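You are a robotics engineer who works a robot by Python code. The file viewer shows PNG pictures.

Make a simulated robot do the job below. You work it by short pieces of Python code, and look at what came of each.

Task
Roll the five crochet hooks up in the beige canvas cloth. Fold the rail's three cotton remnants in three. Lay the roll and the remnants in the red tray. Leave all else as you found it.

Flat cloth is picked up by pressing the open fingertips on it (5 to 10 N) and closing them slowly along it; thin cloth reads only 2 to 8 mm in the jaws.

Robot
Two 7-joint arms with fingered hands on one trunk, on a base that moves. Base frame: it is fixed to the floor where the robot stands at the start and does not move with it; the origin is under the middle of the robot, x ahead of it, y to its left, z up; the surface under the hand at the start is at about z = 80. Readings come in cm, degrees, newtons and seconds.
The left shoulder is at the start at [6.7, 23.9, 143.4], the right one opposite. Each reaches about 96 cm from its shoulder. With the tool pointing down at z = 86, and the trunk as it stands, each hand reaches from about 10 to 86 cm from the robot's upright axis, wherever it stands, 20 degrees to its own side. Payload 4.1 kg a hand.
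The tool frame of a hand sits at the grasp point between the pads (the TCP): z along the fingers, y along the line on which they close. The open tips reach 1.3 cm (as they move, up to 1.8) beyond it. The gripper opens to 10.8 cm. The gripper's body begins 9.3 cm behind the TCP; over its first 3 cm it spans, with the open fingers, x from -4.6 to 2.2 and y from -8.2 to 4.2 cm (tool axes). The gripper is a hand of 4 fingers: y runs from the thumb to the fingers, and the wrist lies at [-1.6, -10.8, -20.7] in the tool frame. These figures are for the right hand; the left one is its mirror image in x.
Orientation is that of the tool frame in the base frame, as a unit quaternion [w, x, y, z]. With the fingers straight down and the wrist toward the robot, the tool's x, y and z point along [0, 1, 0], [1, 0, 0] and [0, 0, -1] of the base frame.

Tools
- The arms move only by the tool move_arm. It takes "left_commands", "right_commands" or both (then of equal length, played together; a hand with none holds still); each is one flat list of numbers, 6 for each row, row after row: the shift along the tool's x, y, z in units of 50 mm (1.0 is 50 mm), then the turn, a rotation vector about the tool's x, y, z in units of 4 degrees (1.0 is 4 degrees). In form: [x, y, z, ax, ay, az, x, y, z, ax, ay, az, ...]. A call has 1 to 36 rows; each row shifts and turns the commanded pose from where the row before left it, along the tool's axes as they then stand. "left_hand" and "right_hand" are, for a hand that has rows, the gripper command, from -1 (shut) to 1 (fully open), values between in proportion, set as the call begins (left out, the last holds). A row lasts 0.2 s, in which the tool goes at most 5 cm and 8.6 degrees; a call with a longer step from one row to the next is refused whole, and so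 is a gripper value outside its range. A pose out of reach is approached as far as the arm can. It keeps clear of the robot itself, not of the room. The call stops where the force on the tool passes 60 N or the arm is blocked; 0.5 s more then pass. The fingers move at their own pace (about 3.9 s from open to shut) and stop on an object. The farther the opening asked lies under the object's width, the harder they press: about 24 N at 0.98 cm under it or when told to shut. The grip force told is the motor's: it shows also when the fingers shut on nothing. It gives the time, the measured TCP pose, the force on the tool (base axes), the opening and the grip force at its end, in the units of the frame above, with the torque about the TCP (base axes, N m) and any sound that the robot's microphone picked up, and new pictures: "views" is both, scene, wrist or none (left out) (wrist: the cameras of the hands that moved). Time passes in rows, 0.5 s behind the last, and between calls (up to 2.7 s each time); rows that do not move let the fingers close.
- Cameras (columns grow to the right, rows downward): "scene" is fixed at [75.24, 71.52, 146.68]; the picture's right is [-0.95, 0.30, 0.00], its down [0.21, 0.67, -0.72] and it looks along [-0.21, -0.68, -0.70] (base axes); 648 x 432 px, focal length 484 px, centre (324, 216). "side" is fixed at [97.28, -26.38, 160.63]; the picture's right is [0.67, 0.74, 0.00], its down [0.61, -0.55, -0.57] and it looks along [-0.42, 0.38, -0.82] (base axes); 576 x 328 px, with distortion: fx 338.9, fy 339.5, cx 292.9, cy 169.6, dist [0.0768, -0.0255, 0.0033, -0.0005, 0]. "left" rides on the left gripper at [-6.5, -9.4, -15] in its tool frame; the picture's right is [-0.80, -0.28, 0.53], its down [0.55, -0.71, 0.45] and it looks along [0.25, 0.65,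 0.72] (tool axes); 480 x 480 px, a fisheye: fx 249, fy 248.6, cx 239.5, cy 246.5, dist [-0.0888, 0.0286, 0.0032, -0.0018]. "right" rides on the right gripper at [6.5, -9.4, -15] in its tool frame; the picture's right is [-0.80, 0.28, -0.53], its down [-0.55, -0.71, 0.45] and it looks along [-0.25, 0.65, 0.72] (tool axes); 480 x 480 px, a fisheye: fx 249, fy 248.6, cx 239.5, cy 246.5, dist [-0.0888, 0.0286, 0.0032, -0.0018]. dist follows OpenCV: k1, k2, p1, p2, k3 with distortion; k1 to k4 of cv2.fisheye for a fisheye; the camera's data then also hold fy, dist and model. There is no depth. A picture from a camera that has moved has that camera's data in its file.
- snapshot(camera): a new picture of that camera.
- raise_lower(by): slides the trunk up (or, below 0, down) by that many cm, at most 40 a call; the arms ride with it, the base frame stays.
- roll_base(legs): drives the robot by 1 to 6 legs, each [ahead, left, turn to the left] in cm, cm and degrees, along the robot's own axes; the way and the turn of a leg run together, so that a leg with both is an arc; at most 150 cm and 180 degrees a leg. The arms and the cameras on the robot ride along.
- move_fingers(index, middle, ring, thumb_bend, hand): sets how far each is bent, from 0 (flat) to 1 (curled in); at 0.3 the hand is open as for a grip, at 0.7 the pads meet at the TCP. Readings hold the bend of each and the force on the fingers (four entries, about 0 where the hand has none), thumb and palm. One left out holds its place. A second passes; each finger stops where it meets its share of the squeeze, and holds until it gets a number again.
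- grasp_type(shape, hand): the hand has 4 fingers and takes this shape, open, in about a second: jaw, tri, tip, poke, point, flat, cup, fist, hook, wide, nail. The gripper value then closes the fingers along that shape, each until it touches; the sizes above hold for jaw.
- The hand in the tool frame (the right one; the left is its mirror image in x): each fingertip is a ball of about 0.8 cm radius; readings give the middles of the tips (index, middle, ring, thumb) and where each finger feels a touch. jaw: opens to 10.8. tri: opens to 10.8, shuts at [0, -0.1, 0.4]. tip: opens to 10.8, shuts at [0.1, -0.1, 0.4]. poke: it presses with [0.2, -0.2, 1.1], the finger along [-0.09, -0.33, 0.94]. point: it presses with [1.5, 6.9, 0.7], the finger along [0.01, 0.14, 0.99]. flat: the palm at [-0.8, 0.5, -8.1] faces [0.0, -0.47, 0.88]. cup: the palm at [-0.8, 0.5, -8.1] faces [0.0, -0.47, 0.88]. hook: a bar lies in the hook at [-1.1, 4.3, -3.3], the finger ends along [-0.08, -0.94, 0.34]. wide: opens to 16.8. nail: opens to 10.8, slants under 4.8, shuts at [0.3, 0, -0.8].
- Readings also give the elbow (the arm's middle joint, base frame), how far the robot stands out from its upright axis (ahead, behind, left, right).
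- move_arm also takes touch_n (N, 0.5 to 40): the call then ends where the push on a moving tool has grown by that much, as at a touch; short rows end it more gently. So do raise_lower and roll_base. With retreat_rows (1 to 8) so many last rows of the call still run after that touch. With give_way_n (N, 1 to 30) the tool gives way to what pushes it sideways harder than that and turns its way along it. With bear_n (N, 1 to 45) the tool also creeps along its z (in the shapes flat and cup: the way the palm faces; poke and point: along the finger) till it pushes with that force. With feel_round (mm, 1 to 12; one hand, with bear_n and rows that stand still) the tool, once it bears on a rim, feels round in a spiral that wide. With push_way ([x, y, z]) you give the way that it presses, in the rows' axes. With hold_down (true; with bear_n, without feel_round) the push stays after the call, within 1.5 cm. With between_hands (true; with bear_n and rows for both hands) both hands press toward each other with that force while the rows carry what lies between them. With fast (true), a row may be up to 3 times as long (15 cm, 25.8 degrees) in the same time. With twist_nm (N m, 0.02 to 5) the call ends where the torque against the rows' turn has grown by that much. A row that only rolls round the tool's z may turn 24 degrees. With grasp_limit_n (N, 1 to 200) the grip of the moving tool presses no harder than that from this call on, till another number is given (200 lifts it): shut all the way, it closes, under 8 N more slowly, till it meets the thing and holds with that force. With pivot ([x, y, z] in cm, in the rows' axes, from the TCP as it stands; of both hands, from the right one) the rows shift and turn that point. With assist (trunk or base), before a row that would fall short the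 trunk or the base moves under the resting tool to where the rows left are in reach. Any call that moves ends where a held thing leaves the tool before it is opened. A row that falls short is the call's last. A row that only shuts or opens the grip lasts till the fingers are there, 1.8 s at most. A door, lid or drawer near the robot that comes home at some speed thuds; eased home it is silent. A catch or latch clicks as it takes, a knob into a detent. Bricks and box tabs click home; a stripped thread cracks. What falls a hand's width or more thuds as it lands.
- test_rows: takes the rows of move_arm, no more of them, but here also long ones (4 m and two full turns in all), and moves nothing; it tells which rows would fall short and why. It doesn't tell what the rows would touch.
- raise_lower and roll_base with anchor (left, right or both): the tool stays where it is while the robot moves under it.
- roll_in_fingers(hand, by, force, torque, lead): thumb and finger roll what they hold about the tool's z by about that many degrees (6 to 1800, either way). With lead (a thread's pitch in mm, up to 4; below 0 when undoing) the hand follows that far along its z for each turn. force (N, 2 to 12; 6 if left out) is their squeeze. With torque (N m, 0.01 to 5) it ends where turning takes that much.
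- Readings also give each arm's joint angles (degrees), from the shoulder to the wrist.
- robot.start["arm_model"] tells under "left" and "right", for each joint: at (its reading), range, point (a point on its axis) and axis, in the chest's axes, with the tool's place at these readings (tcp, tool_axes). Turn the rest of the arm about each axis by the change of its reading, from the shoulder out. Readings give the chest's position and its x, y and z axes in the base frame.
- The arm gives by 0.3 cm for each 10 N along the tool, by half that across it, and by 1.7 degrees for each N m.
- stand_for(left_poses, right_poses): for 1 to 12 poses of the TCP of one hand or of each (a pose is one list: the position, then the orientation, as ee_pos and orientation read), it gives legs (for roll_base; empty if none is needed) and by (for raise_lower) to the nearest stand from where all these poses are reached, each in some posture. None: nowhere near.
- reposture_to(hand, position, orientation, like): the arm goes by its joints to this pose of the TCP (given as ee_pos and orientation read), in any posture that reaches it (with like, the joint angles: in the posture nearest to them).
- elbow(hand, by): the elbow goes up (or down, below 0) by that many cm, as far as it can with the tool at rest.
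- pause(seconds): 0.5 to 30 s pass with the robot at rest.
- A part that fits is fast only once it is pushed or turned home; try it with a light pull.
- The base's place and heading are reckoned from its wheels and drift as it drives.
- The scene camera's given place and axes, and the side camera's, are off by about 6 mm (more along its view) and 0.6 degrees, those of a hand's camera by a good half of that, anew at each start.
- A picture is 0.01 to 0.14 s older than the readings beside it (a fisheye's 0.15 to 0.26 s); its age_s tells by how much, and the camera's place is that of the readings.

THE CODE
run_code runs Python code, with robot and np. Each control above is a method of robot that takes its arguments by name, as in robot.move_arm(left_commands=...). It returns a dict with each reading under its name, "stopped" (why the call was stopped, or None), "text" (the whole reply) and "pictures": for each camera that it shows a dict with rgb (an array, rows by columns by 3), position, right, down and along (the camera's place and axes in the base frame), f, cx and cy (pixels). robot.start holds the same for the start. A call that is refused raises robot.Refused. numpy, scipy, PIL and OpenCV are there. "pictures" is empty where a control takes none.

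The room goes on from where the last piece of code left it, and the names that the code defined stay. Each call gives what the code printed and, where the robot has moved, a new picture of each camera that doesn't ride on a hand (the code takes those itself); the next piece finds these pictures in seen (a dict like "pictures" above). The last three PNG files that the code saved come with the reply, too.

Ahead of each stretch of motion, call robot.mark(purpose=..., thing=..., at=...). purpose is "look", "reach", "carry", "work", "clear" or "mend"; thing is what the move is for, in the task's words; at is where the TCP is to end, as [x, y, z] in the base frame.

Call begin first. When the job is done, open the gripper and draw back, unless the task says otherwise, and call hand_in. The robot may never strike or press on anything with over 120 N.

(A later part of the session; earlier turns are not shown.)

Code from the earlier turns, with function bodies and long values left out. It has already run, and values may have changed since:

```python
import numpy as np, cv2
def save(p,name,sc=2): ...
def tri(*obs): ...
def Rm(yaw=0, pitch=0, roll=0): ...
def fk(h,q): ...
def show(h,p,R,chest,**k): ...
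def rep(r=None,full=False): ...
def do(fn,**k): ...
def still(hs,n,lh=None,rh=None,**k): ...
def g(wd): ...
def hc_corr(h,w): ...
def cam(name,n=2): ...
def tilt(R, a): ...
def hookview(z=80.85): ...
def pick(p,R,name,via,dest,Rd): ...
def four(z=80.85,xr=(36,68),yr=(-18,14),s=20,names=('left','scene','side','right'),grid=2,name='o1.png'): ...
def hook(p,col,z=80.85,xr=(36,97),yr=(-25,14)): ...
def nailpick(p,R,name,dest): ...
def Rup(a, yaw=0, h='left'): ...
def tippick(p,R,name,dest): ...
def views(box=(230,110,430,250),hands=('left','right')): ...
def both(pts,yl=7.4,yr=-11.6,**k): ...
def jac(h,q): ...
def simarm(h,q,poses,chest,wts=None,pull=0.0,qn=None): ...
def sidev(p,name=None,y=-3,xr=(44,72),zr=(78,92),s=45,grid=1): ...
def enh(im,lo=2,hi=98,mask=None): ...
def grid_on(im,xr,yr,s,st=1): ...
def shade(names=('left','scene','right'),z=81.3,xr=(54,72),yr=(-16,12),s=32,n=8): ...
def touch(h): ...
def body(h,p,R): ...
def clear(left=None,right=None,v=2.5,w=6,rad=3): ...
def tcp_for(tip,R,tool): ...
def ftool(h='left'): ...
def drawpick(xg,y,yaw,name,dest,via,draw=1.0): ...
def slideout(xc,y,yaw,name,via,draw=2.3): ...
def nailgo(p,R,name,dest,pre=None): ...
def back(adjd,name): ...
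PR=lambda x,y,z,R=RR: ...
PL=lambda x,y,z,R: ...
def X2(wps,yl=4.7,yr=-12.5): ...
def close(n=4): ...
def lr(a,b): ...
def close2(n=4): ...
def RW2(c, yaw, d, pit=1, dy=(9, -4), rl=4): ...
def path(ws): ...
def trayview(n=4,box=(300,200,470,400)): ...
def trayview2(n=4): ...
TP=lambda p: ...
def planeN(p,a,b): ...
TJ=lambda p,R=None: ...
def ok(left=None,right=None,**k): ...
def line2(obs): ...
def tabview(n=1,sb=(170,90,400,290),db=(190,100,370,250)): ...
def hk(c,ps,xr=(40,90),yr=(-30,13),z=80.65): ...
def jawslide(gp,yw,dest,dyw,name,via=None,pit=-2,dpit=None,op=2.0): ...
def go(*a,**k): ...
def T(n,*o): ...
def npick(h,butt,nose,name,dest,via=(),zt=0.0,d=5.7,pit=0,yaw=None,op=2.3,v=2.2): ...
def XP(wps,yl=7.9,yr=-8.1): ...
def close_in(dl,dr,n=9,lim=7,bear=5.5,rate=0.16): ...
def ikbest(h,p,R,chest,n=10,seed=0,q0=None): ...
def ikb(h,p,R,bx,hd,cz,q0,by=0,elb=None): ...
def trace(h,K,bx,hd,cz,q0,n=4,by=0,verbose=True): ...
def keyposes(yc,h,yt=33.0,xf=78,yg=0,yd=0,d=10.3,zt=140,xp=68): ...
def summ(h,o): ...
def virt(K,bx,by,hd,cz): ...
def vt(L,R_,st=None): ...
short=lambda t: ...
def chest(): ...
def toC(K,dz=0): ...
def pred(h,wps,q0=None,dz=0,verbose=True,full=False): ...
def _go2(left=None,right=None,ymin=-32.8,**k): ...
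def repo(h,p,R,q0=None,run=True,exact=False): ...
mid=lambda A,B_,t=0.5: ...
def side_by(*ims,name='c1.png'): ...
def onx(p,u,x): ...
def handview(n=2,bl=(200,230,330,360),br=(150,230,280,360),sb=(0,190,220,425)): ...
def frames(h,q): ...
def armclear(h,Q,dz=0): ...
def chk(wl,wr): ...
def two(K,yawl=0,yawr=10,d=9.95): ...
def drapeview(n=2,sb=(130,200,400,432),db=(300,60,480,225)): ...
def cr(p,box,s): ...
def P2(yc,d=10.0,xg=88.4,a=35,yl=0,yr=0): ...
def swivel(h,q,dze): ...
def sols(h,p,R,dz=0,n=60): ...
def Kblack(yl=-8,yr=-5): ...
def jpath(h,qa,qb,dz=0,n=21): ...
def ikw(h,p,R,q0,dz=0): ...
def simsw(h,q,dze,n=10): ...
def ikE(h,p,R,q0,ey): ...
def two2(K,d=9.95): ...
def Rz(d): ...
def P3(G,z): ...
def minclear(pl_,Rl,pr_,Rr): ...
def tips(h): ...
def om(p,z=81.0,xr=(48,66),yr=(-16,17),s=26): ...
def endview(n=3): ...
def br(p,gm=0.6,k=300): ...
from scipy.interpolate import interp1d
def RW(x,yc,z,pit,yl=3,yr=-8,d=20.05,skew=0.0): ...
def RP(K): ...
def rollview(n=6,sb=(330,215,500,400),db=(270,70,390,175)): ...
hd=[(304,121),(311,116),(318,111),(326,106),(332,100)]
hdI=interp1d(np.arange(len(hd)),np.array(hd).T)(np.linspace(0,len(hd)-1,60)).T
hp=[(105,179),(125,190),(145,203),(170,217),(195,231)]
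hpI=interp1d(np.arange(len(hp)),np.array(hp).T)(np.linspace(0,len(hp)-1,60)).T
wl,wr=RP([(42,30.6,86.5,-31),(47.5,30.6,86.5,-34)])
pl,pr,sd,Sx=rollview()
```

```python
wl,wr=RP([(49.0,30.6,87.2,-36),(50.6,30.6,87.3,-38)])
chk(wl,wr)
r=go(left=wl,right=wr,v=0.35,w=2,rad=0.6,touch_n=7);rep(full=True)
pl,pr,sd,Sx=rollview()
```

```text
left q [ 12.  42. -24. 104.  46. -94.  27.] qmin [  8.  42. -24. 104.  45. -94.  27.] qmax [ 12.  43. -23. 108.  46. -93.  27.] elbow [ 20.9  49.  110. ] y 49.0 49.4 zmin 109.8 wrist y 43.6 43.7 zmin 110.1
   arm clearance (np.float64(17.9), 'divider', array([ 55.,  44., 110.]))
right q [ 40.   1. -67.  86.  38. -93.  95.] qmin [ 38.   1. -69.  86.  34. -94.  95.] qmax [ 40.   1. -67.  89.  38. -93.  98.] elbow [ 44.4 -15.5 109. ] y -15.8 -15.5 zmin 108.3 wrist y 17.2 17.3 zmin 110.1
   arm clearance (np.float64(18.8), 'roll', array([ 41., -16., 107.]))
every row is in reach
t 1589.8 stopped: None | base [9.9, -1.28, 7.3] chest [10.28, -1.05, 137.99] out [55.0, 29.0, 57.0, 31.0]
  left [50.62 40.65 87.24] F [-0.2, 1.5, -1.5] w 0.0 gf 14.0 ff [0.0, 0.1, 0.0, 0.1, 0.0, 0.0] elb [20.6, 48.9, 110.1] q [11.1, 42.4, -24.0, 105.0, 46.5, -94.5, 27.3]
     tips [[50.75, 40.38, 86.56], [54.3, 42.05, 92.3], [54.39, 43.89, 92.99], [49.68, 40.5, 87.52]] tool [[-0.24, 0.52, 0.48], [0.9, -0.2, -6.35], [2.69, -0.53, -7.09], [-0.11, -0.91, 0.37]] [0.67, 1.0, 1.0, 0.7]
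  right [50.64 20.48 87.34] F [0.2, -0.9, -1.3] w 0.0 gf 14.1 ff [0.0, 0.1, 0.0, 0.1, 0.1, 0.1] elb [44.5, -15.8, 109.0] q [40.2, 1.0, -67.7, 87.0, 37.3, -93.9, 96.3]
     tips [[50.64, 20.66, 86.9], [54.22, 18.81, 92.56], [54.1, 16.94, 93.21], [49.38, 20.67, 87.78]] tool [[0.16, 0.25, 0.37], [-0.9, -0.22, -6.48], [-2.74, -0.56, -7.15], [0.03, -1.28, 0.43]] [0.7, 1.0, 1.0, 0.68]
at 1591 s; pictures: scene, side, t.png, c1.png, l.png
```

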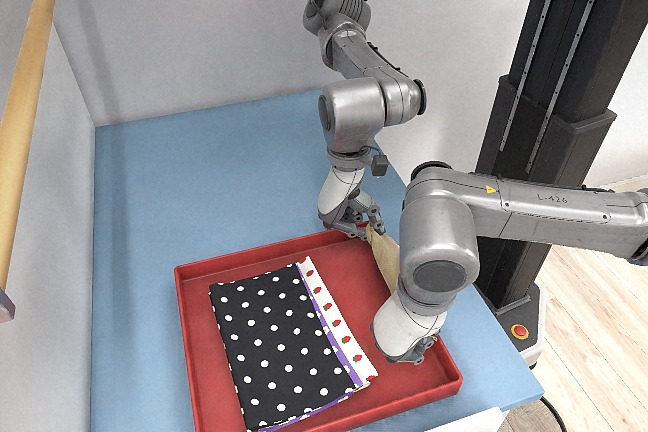

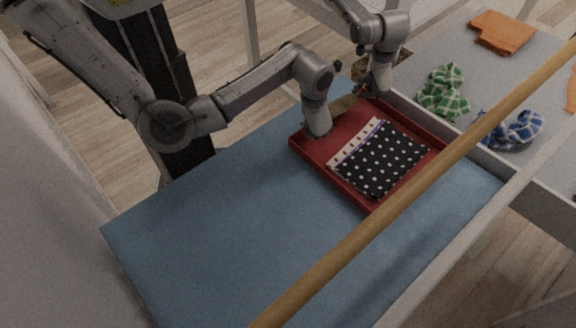

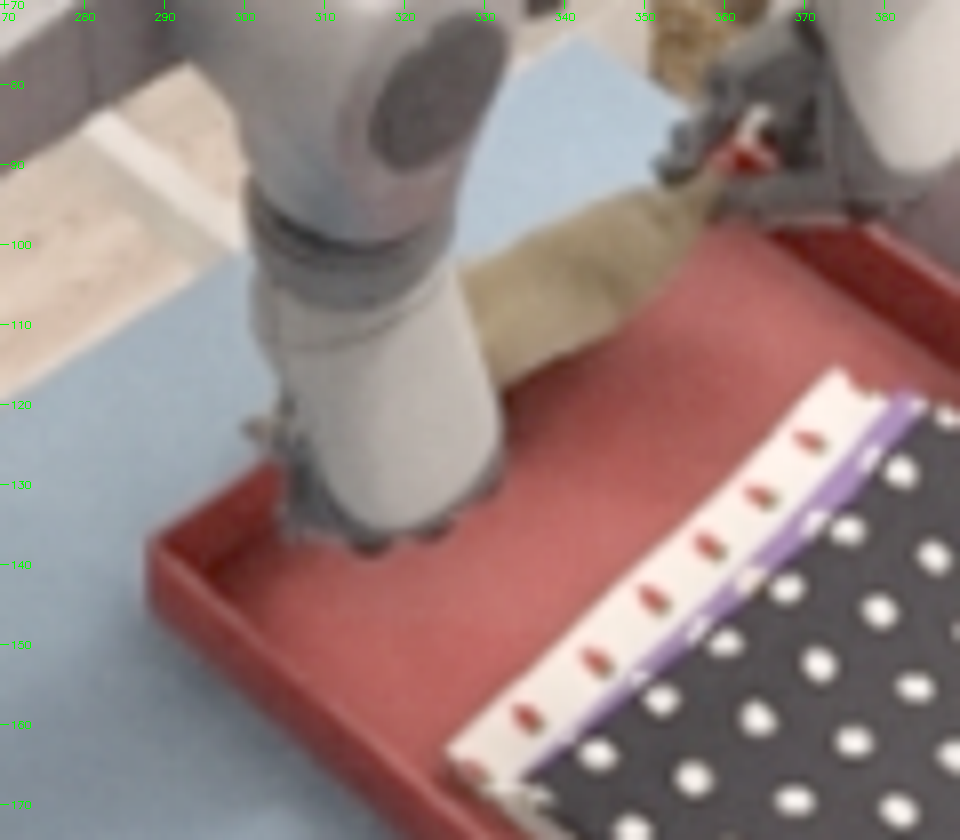

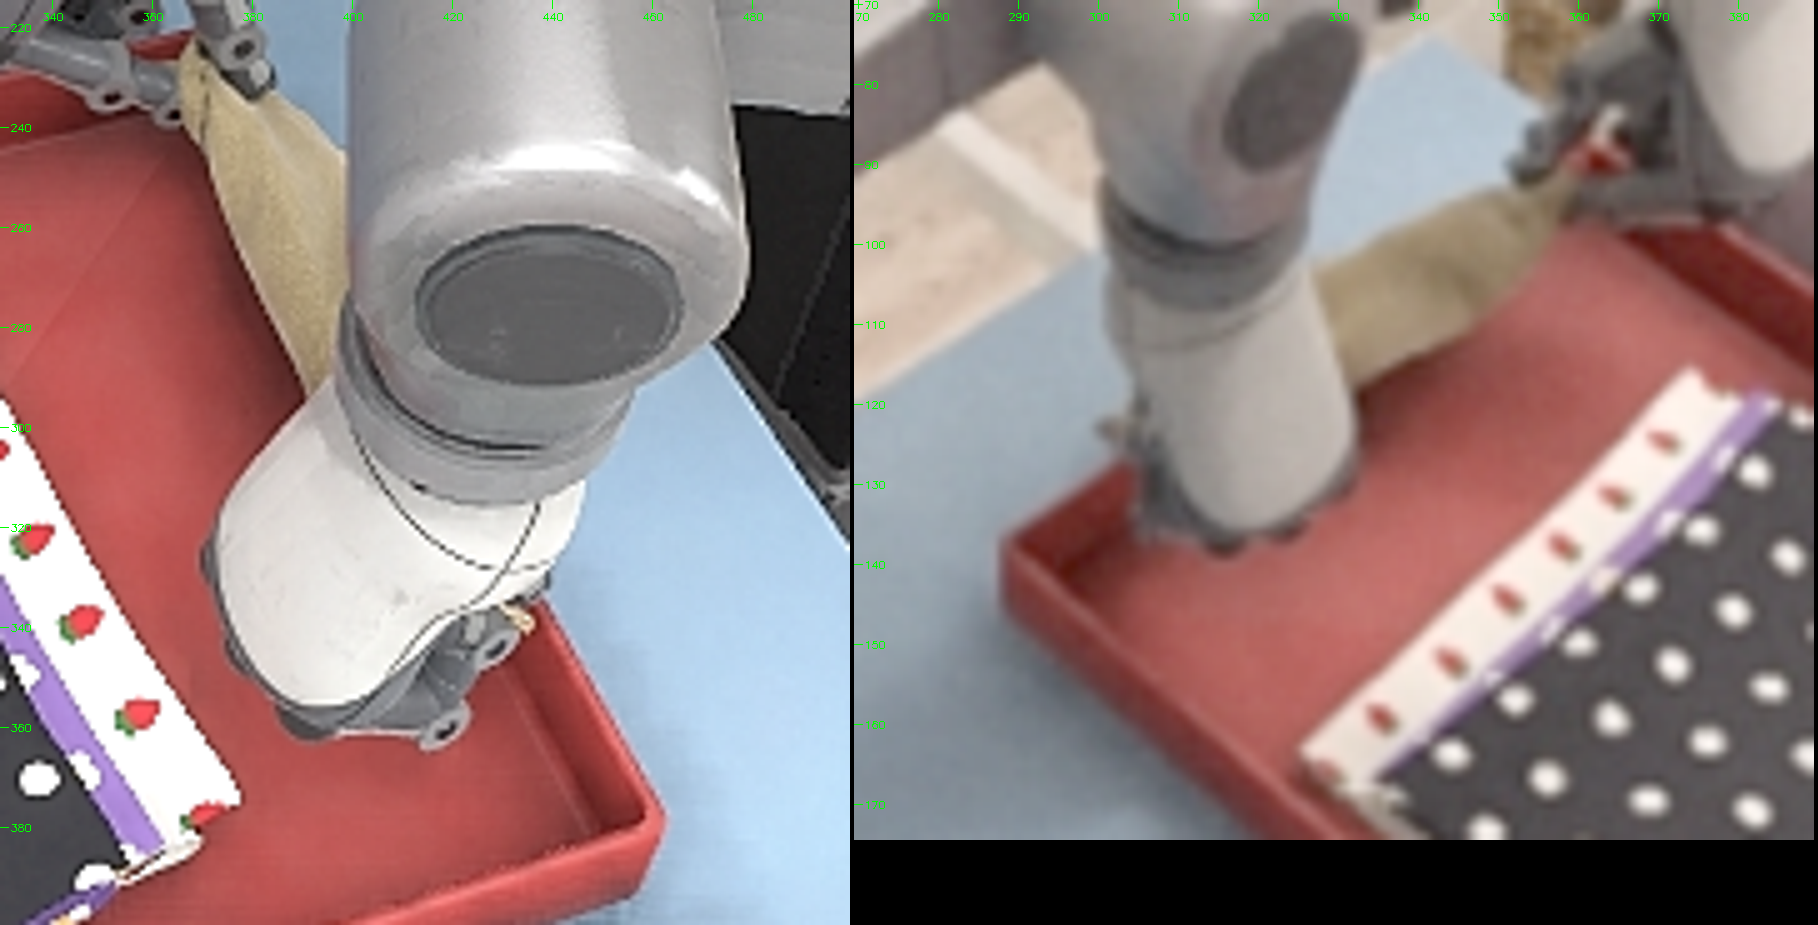

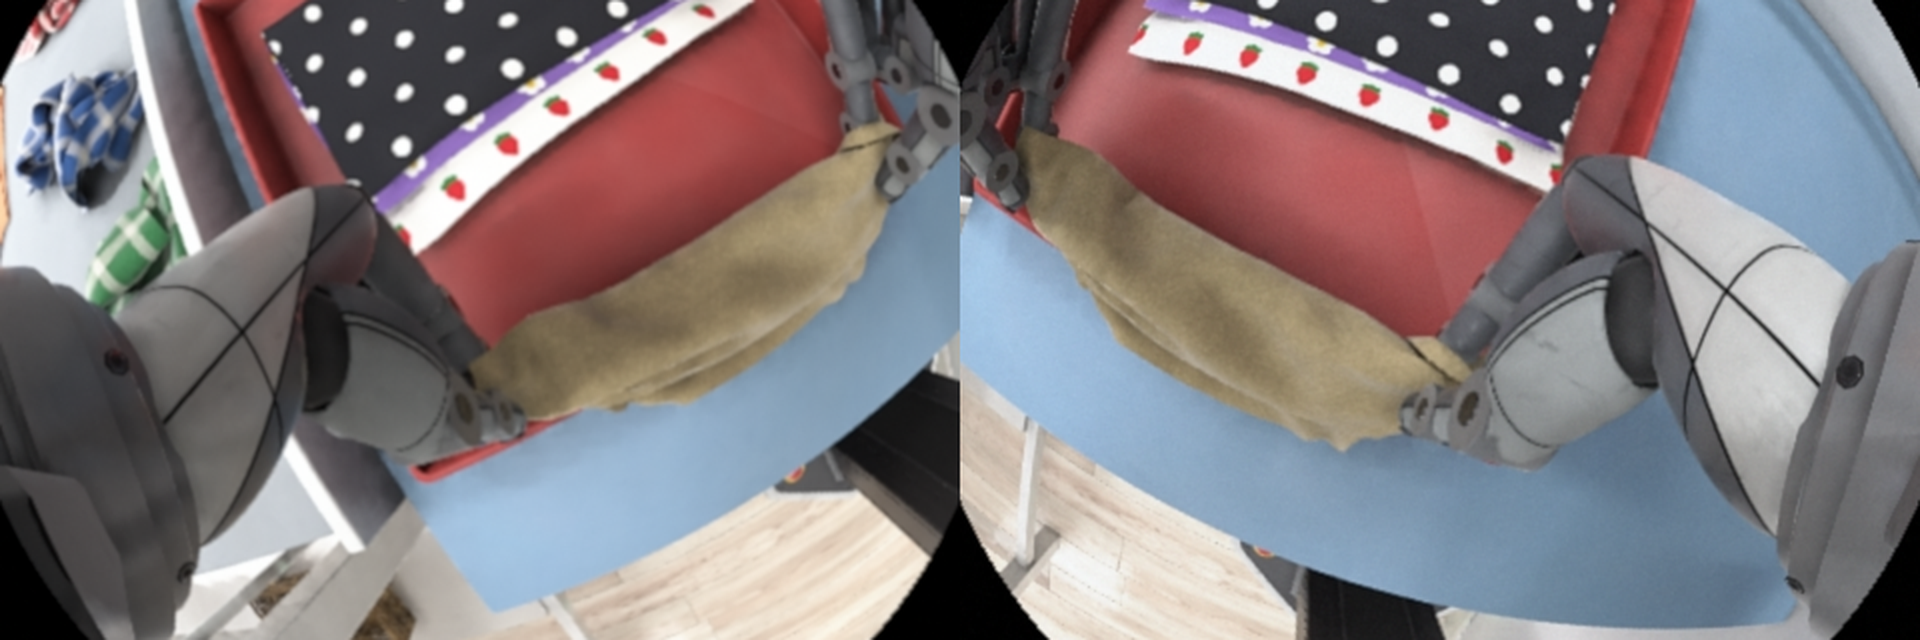

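```python
wl,wr=RP([(51.6,30.6,85.8,-37),(52.7,30.6,83.9,-33),(53.8,30.6,82.8,-28)])
chk(wl,wr)
r=go(left=wl,right=wr,v=0.45,w=2,rad=0.8,touch_n=7);rep(full=True)
pl,pr,sd,Sx=rollview(sb=(300,215,470,400))
```

```text
left q [ 10.  39. -25.  99.  38. -81.  24.] qmin [ 10.  39. -26.  99.  38. -93.  24.] qmax [ 12.  42. -25. 103.  46. -81.  26.] elbow [ 20.   47.4 108.4] y 47.4 48.7 zmin 108.4 wrist y 43.5 43.7 zmin 106.0
   arm clearance (np.float64(14.2), 'divider', array([ 54.,  43., 106.]))
right q [ 40.   0. -73.  79.  28. -86.  97.] qmin [ 40.   0. -73.  79.  28. -92.  95.] qmax [ 40.   1. -68.  85.  37. -86.  97.] elbow [ 44.2 -14.9 108.9] y -15.5 -14.9 zmin 108.9 wrist y 17.2 17.7 zmin 106.0
   arm clearance (np.float64(16.6), 'tray', array([ 47.,  18., 105.]))
every row is in reach
t 1594.2 stopped: None | base [9.9, -1.28, 7.3] chest [10.27, -1.05, 137.99] out [58.0, 29.0, 56.0, 31.0]
  left [53.77 40.6  82.82] F [2.2, 1.0, -1.2] w 0.0 gf 13.3 ff [0.0, 0.0, 0.1, 0.1, 0.0, 0.1] elb [19.7, 47.2, 108.5] q [9.3, 39.5, -25.4, 100.0, 38.6, -80.8, 24.3]
     tips [[54.01, 40.33, 82.17], [56.54, 41.95, 88.45], [56.51, 43.78, 89.16], [52.8, 40.45, 82.93]] tool [[-0.24, 0.52, 0.48], [0.9, -0.2, -6.35], [2.69, -0.53, -7.09], [-0.11, -0.91, 0.37]] [0.68, 1.0, 1.0, 0.7]
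  right [53.71 20.6  82.8 ] F [1.5, -0.6, -1.8] w 0.0 gf 13.8 ff [0.0, 0.0, 0.1, 0.0, 0.1, 0.0] elb [43.9, -15.1, 108.8] q [40.0, -0.1, -72.8, 79.1, 28.2, -86.1, 96.9]
     tips [[53.78, 20.77, 82.36], [56.4, 19.01, 88.55], [56.15, 17.15, 89.21], [52.4, 20.81, 83.03]] tool [[0.16, 0.25, 0.37], [-0.9, -0.22, -6.48], [-2.74, -0.56, -7.15], [0.03, -1.28, 0.43]] [0.7, 1.0, 1.0, 0.68]
at 1596 s; pictures: scene, side, t.png, c1.png, l.png
```

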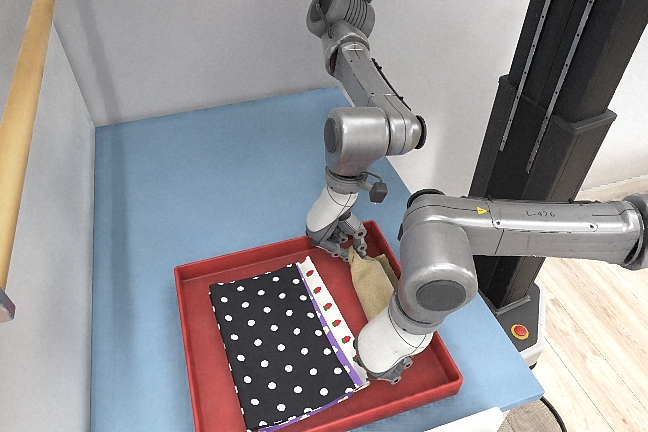

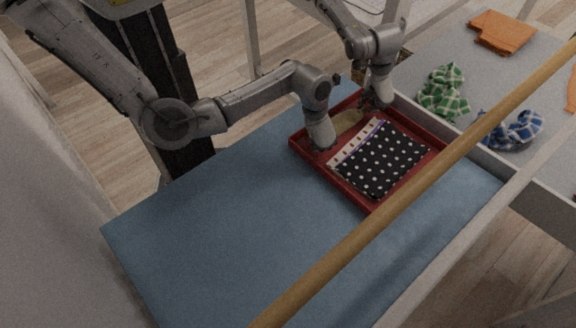

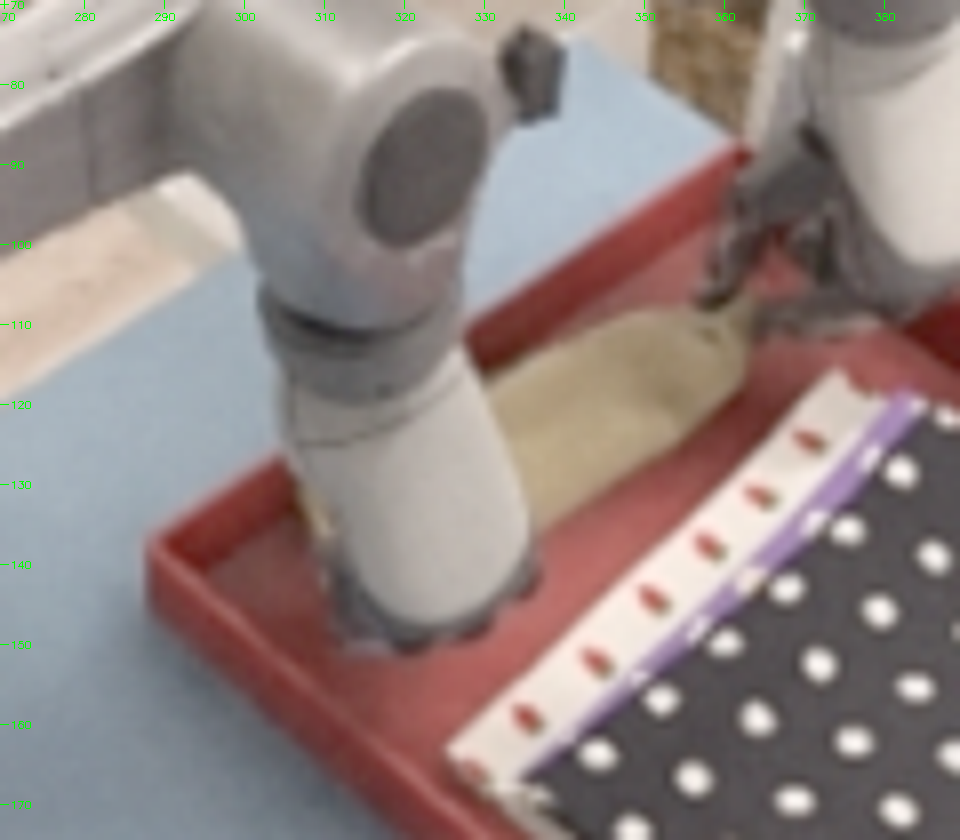

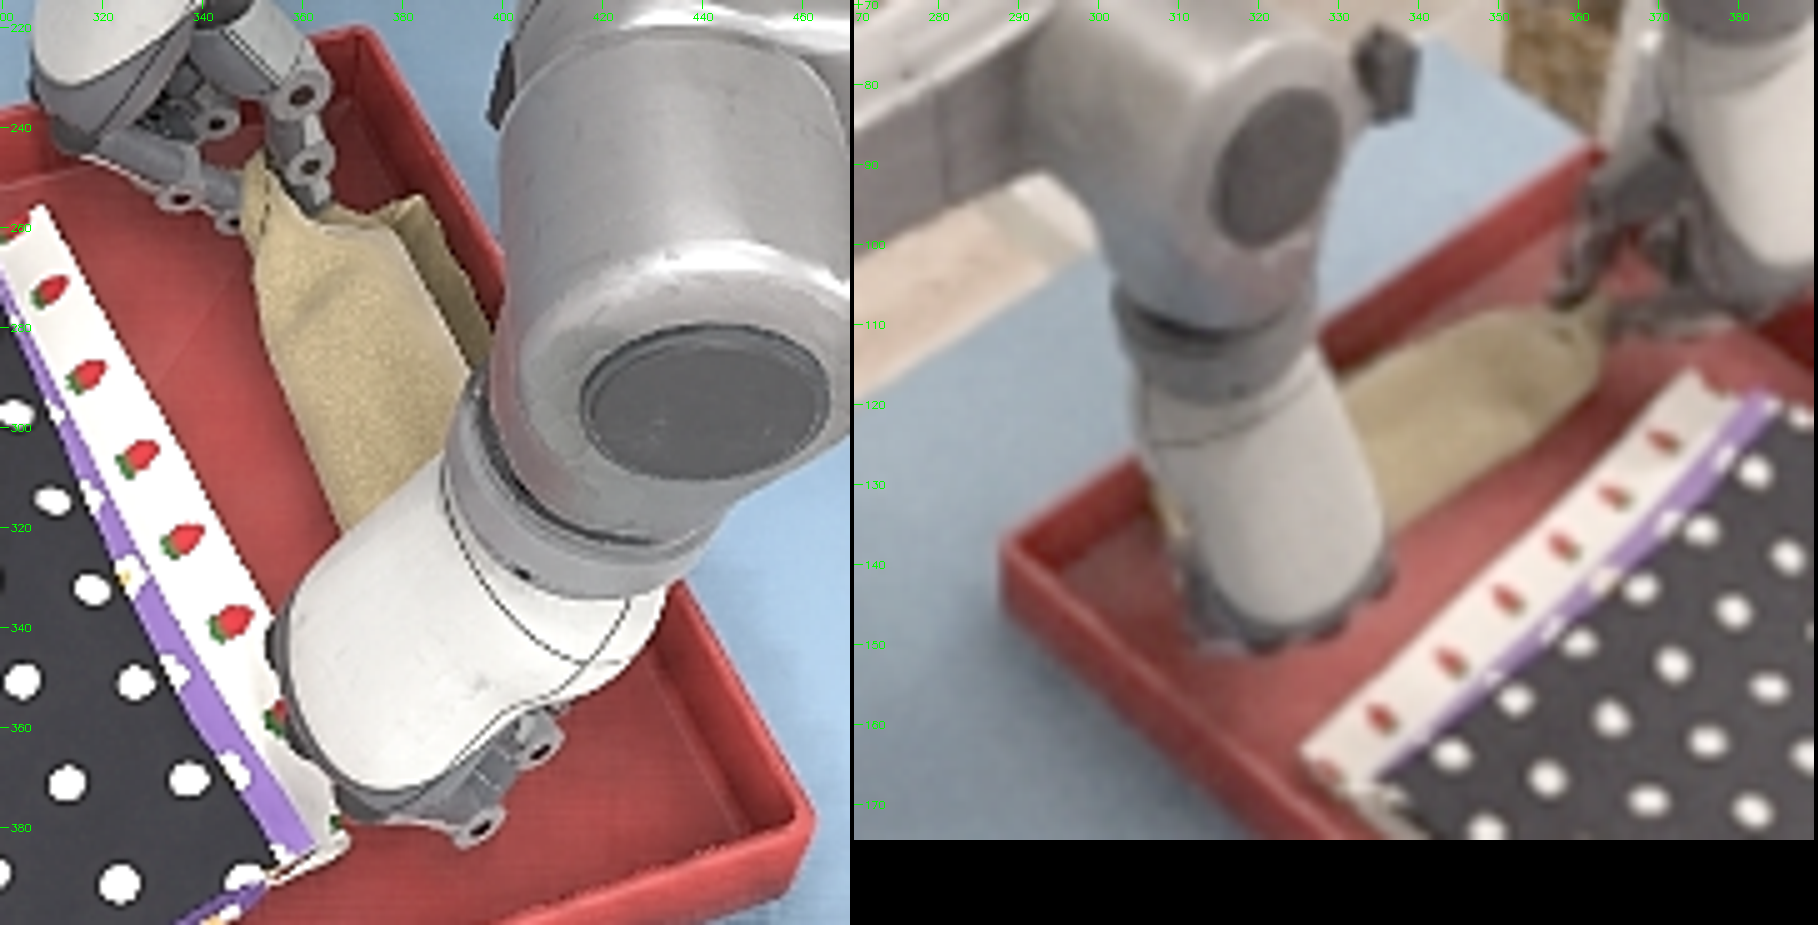

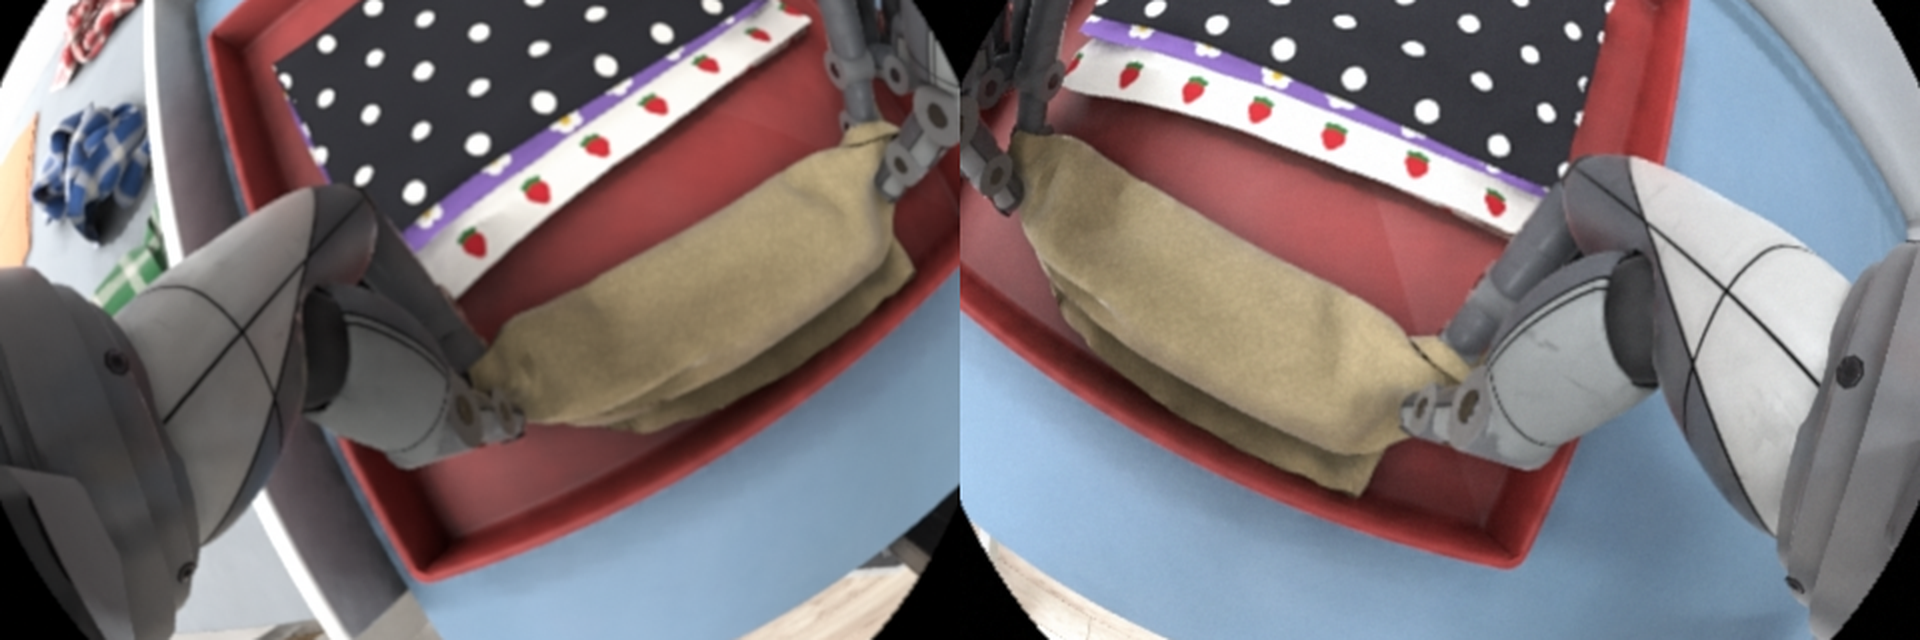

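```python
wl,wr=RP([(52.6,30.6,82.6,-14)])
r=go(left=wl,right=wr,v=0.25,w=2.2,touch_n=7);rep()
robot.mark(purpose='clear',thing='roll',at=[52.8,41.5,93])
wl,wr=RP([(52.75,30.6,82.8,-14,3,-8,20.2)])
r=go(left=wl,right=wr,lh=g(2.8),rh=g(2.8),v=0.05,w=2,ease=False,hold=3,touch_n=8);rep(full=True)
pl,pr,sd,Sx=rollview(sb=(300,215,470,400))
```

```text
t 1600.8 stopped: None | base [9.9, -1.28, 7.3] chest [10.2, -1.05, 137.89] out [55.0, 29.0, 56.0, 31.0]
  left [52.64 40.61 82.62] F [1.9, 2.2, -0.5] w 0.0 gf 14.1 ff [0.0, 0.0, 0.0, 0.1, 0.0, 0.1] elb [12.8, 46.6, 107.4] q [-1.3, 39.1, -22.2, 107.8, 27.8, -67.0, 25.4]
  right [52.61 20.66 82.59] F [3.2, -1.4, -1.9] w 0.0 gf 13.9 ff [0.0, 0.0, 0.0, 0.0, 0.0, 0.0] elb [42.8, -15.3, 107.8] q [38.5, -0.5, -81.6, 82.4, 13.7, -89.0, 106.5]
t 1603.1 stopped: None | base [9.9, -1.28, 7.3] chest [10.22, -1.06, 137.89] out [55.0, 29.0, 56.0, 31.0]
  left [52.76 40.73 82.77] F [1.9, 1.5, 0.2] w 3.04 gf 0.0 ff [0.0, 0.1, 0.1, 0.1, 0.0, 0.0] elb [13.0, 46.7, 107.5] q [-0.9, 39.2, -22.1, 107.8, 28.1, -67.6, 25.6]
     tips [[54.84, 40.79, 81.87], [53.53, 41.86, 87.78], [53.4, 43.77, 88.58], [50.4, 40.77, 82.96]] tool [[-0.01, 2.24, 0.37], [0.84, -0.41, -5.11], [2.71, -0.65, -5.97], [0.16, -2.33, 0.38]] [0.59, 0.93, 0.95, 0.59]
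  right [52.77 20.48 82.71] F [1.6, 0.6, -2.1] w 2.09 gf 1.5 ff [0.0, 0.1, 0.0, 0.1, 0.1, 0.0] elb [42.8, -15.4, 107.8] q [38.5, -0.2, -81.4, 82.8, 13.8, -89.2, 106.3]
     tips [[54.38, 20.34, 81.92], [53.58, 19.17, 88.22], [53.26, 17.3, 88.99], [51.38, 20.71, 82.88]] tool [[0.04, 1.76, 0.37], [-0.89, -0.41, -5.64], [-2.75, -0.68, -6.46], [0.05, -1.41, 0.18]] [0.63, 0.96, 0.98, 0.64]
at 1603 s; pictures: scene, side, t.png, c1.png, l.png
```

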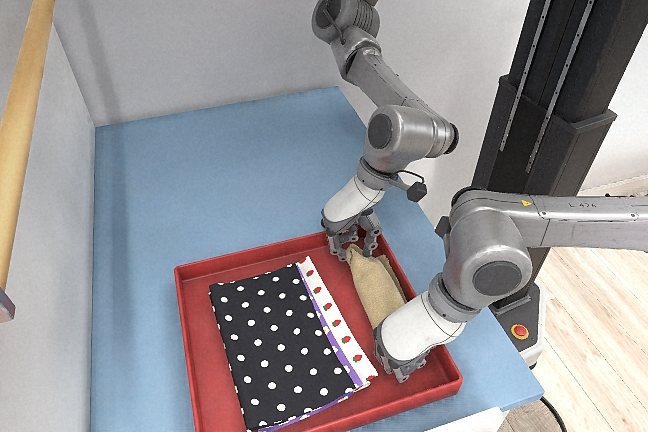

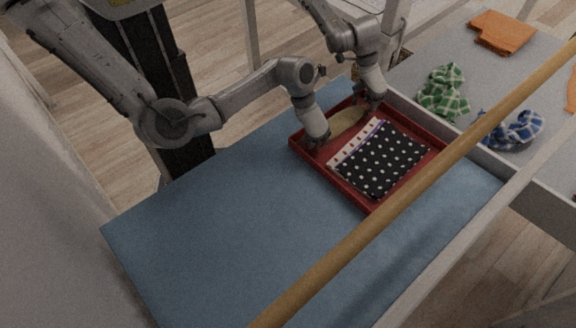

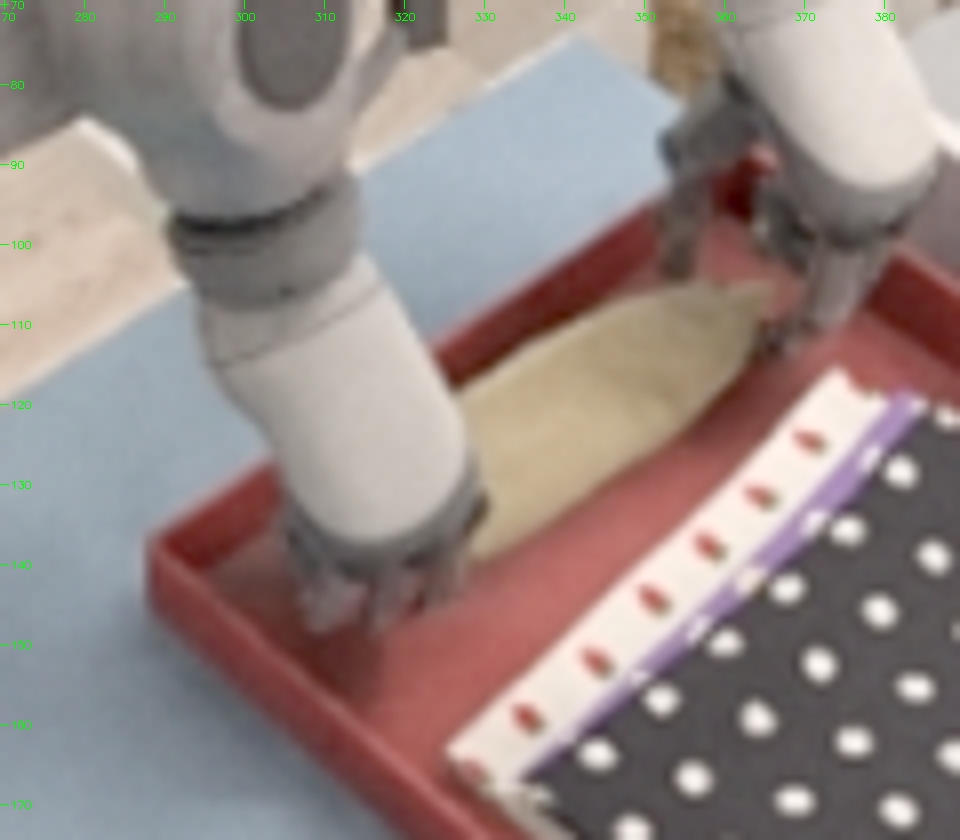

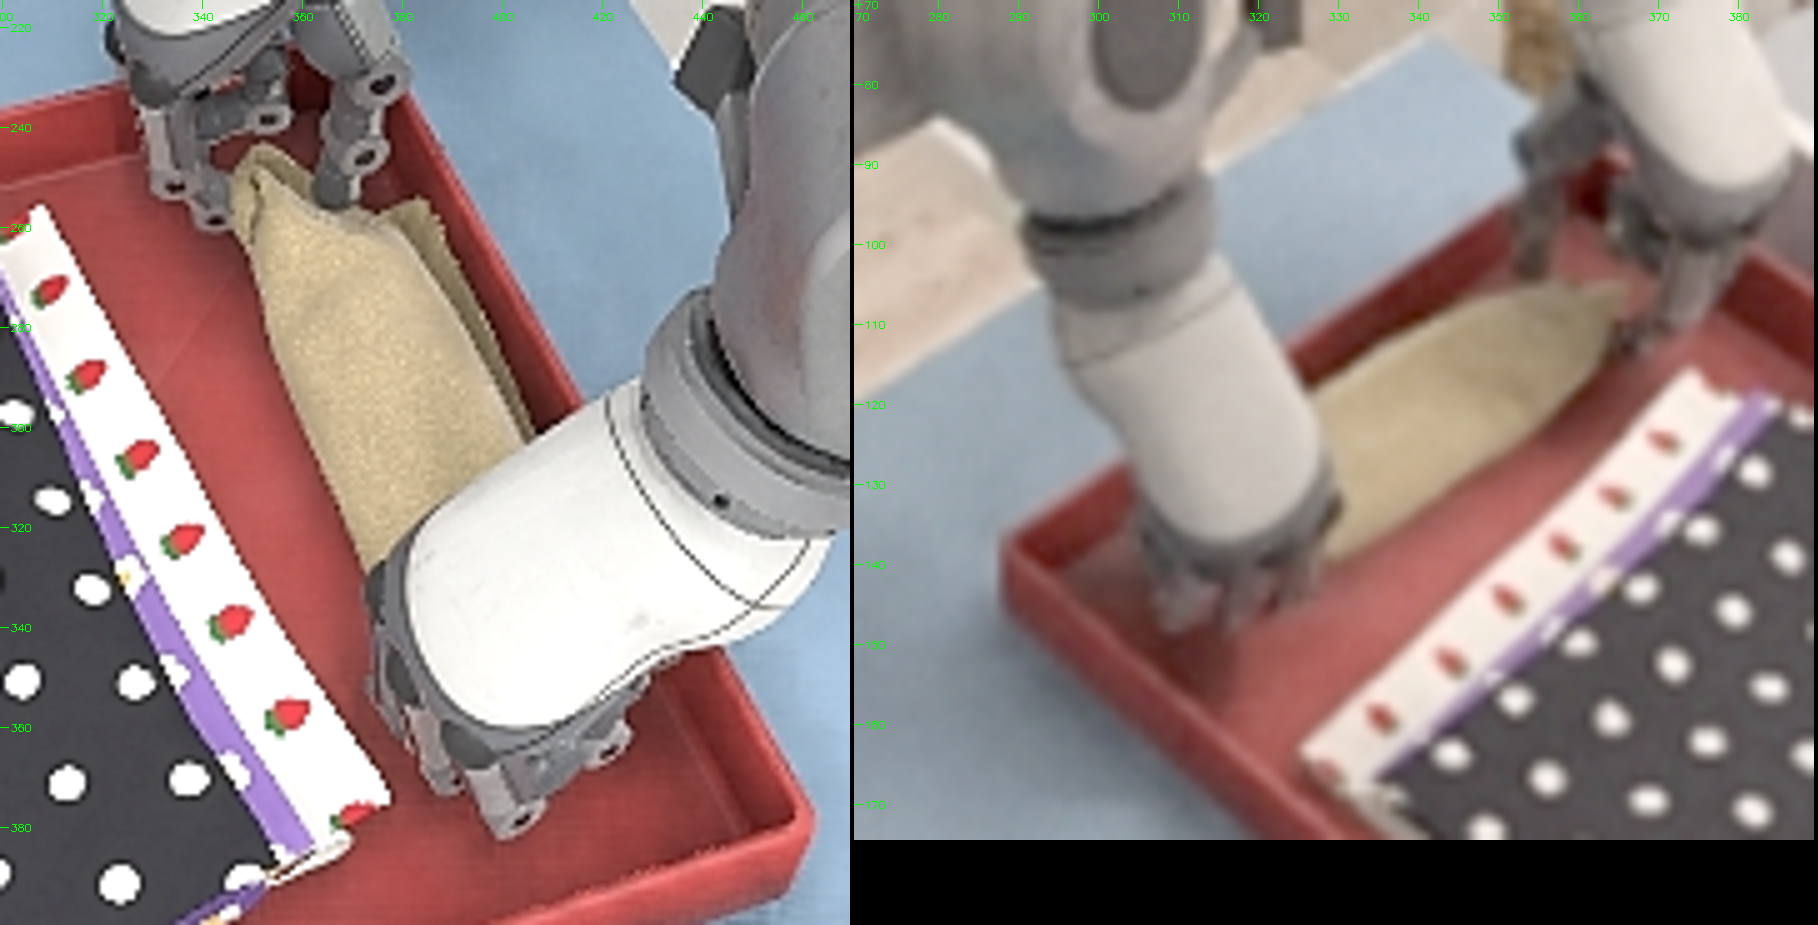

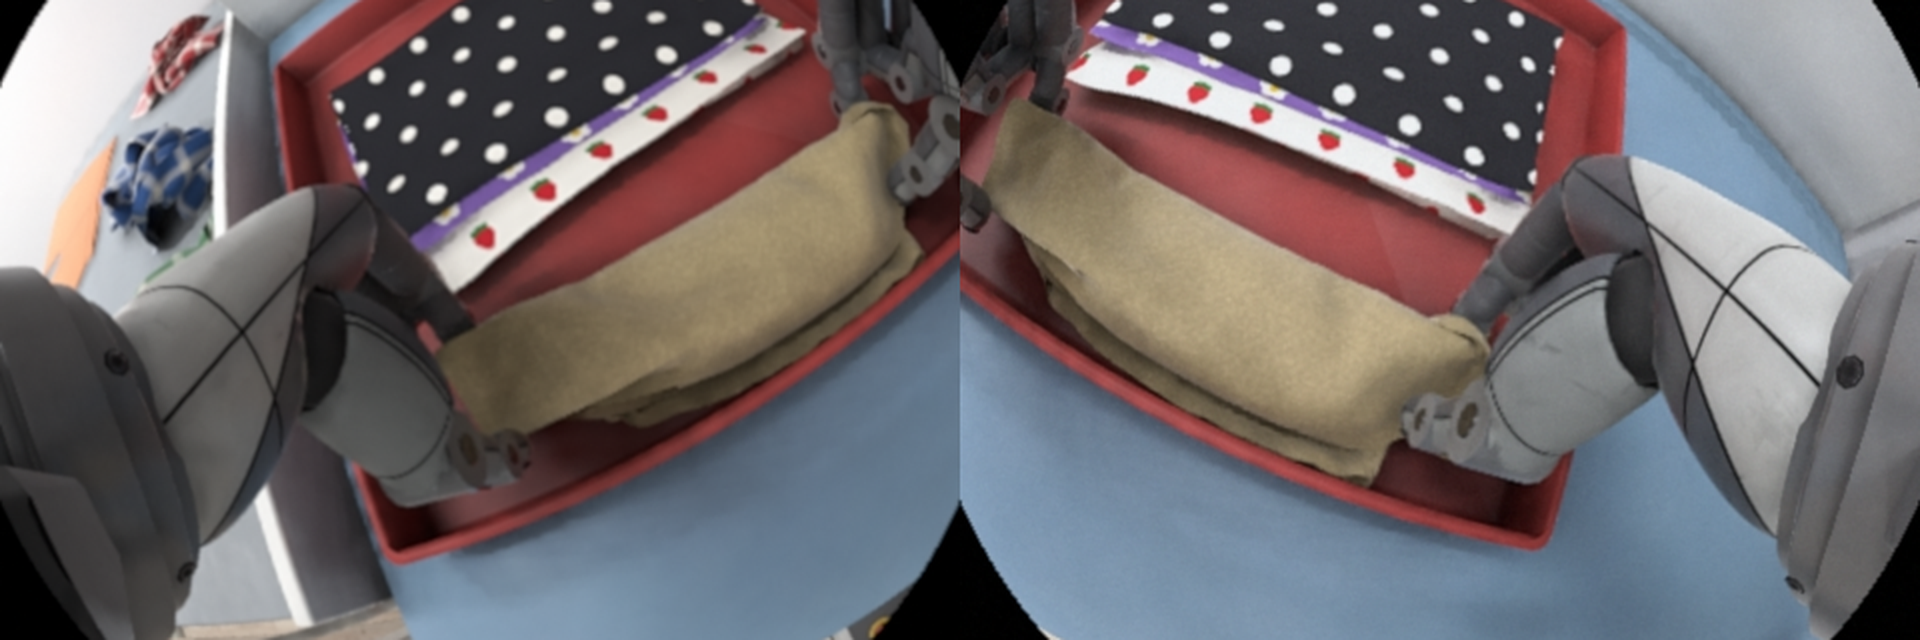

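```python
wl,wr=RP([(53.1,30.6,83.1,-12,3,-8,21.2)])
r=go(left=wl,right=wr,lh=g(4.2),rh=g(4.2),v=0.12,w=2,ease=False,hold=2,touch_n=8);rep(full=True);touch('right')
pl=cam('left',3);pr=cam('right',3);Sx=cam('scene',4)
side_by(cr(br(pl),(190,230,310,360),6),cr(br(pr),(180,230,300,360),6),cr(br(Sx,0.9,265),(325,220,400,290),10),name='c1.png')
```

```text
t 1604.9 stopped: None | base [9.9, -1.28, 7.3] chest [10.21, -1.07, 137.89] out [55.0, 29.0, 56.0, 31.0]
  left [53.07 41.17 83.03] F [1.3, 0.5, -0.3] w 4.16 gf 0.1 ff [0.1, 0.1, 0.0, 0.0, 0.0, 0.1] elb [12.7, 46.8, 107.6] q [-1.5, 39.5, -21.3, 107.8, 28.5, -65.7, 25.0]
     tips [[55.77, 41.25, 82.02], [53.7, 42.34, 88.05], [53.55, 44.25, 88.83], [50.12, 41.23, 83.33]] tool [[0.0, 2.85, 0.41], [0.84, -0.41, -5.11], [2.71, -0.65, -5.97], [0.2, -2.94, 0.32]] [0.54, 0.93, 0.95, 0.55]
  right [53.14 19.91 83.13] F [2.1, -0.1, -2.9] w 4.07 gf 0.0 ff [0.1, 0.1, 0.0, 0.0, 0.0, 0.0] elb [42.9, -16.0, 107.7] q [38.3, 0.6, -82.1, 84.1, 11.5, -90.2, 107.3]
     tips [[55.84, 19.55, 82.14], [53.68, 18.55, 88.14], [53.2, 16.82, 88.99], [50.27, 20.12, 83.38]] tool [[-0.03, 2.87, 0.41], [-0.99, -0.33, -5.11], [-2.72, -0.75, -5.99], [-0.18, -2.86, 0.33]] [0.54, 0.93, 0.95, 0.55]
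right touch [] [0.1, 0.1, 0.0, 0.0, 0.0, 0.0]
at 1605 s; pictures: scene, side, t.png
```

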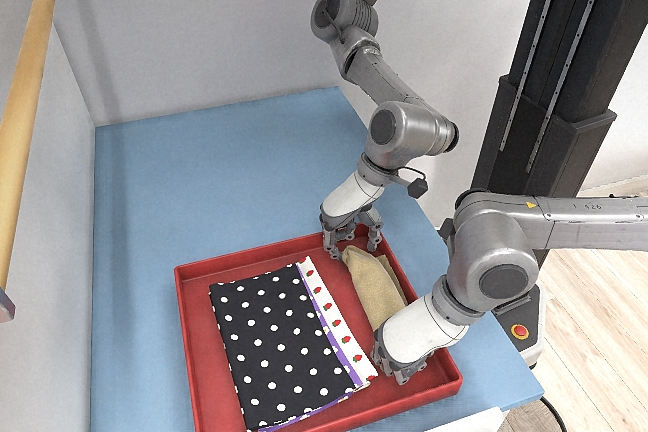

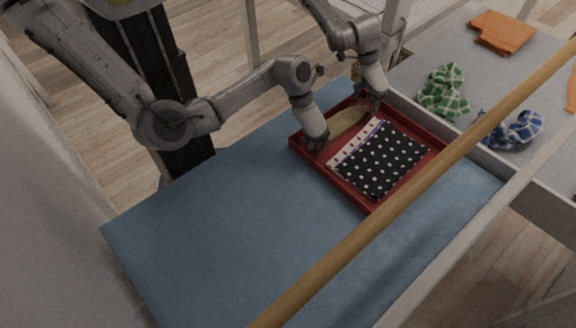

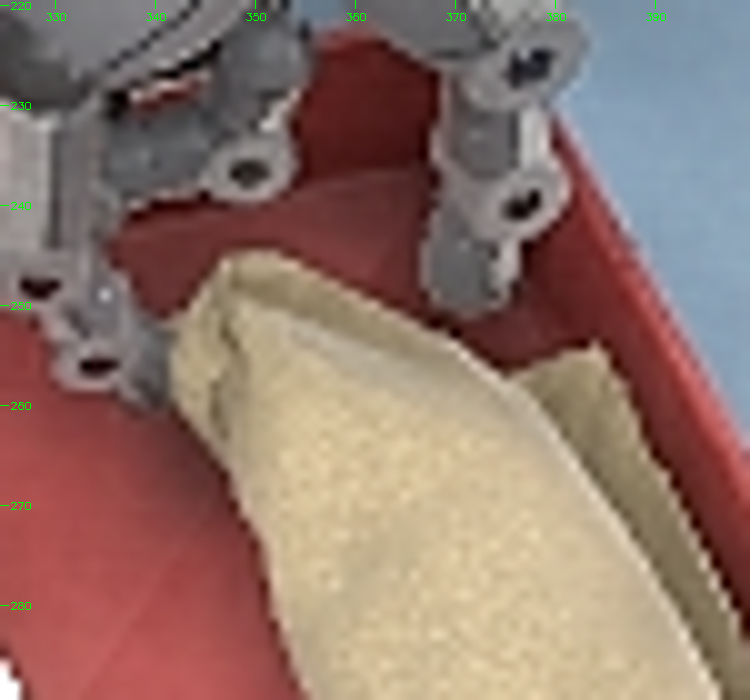

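```python
robot.mark(purpose='clear',thing='roll',at=[42,41.5,99])
wl=[([53.7,41.6,85],Rm(3,-10,-3)),([53,41.8,90],Rm(2,-8,-2))];wr=[([53.8,19.3,85],Rm(-8,-10,3)),([53,19,90],Rm(-6,-8,2))]
l2=[([42,41.5,99],Rm(0,-5,0))];r2=[([43,16,99],Rm(-5,-5,0))]
chk(wl+l2,wr+r2)
go(left=wl,right=wr,v=1.2,w=3,rad=1,ease=False)
go(left=l2,right=r2,lh=1,rh=1,v=1.6,w=3,hold=3,ymin=-26);rep(full=True)
Sx=cam('scene',6);sd=cam('side',10);pl=cam('left',4);pr=cam('right',4)
save(np.hstack([pl['rgb'],pr['rgb']]),'l.png',2)
side_by(cr(br(Sx,0.9,265),(320,230,440,380),7),cr(br(sd,0.6,330),(300,90,390,160),12),name='c1.png')
```

```text
left q [-22.  51.  -6. 142.  30. -73.  30.] qmin [-22.  40. -21. 109.  28. -73.  25.] qmax [ -2.  51.  -6. 142.  30. -66.  30.] elbow [  0.4  51.3 114.8] y 47.3 51.3 zmin 107.7 wrist y 43.1 44.0 zmin 106.4
   arm clearance (np.float64(15.5), 'divider', array([ 47.,  44., 106.]))
right q [  38.   -1.  -84.  116.    7. -126.  109.] qmin [  38.   -1.  -84.   86.    7. -126.  106.] qmax [ 41.   2. -81. 116.  11. -92. 109.] elbow [ 42.5 -14.9 107.6] y -16.5 -14.9 zmin 107.6 wrist y 15.2 17.7 zmin 106.5
   arm clearance (np.float64(16.0), 'tray', array([ 40.,  17., 103.]))
every row is in reach
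t 1609.4 stopped: None | base [9.9, -1.28, 7.3] chest [10.15, -1.05, 137.98] out [51.0, 29.0, 62.0, 31.0]
  left [42.07 41.38 98.96] F [0.3, 1.8, -1.6] w 10.56 gf 0.1 ff [0.0, 0.1, 0.0, 0.0, 0.0, 0.0] elb [0.5, 51.1, 115.0] q [-21.6, 51.3, -6.5, 142.5, 29.7, -73.3, 30.1]
     tips [[48.13, 41.39, 98.07], [42.13, 42.22, 104.09], [41.97, 44.09, 104.97], [35.96, 42.05, 99.41]] tool [[-0.02, 6.12, 0.32], [0.84, -0.41, -5.11], [2.71, -0.65, -5.97], [0.7, -6.12, 0.12]] [0.3, 0.93, 0.95, 0.31]
  right [42.97 15.94 98.97] F [3.9, -1.8, -2.3] w 10.58 gf 0.1 ff [0.0, 0.0, 0.1, 0.1, 0.0, 0.0] elb [53.6, -13.0, 120.5] q [64.8, 4.2, -97.3, 122.2, 36.7, -115.2, 141.3]
     tips [[49.03, 15.41, 98.13], [43.0, 14.93, 104.09], [42.51, 13.23, 104.99], [36.85, 15.72, 99.31]] tool [[-0.02, 6.13, 0.31], [-0.99, -0.33, -5.11], [-2.72, -0.75, -5.99], [-0.73, -6.09, 0.18]] [0.3, 0.93, 0.95, 0.3]
at 1609 s; pictures: scene, side, l.png, t.png, c1.png
```

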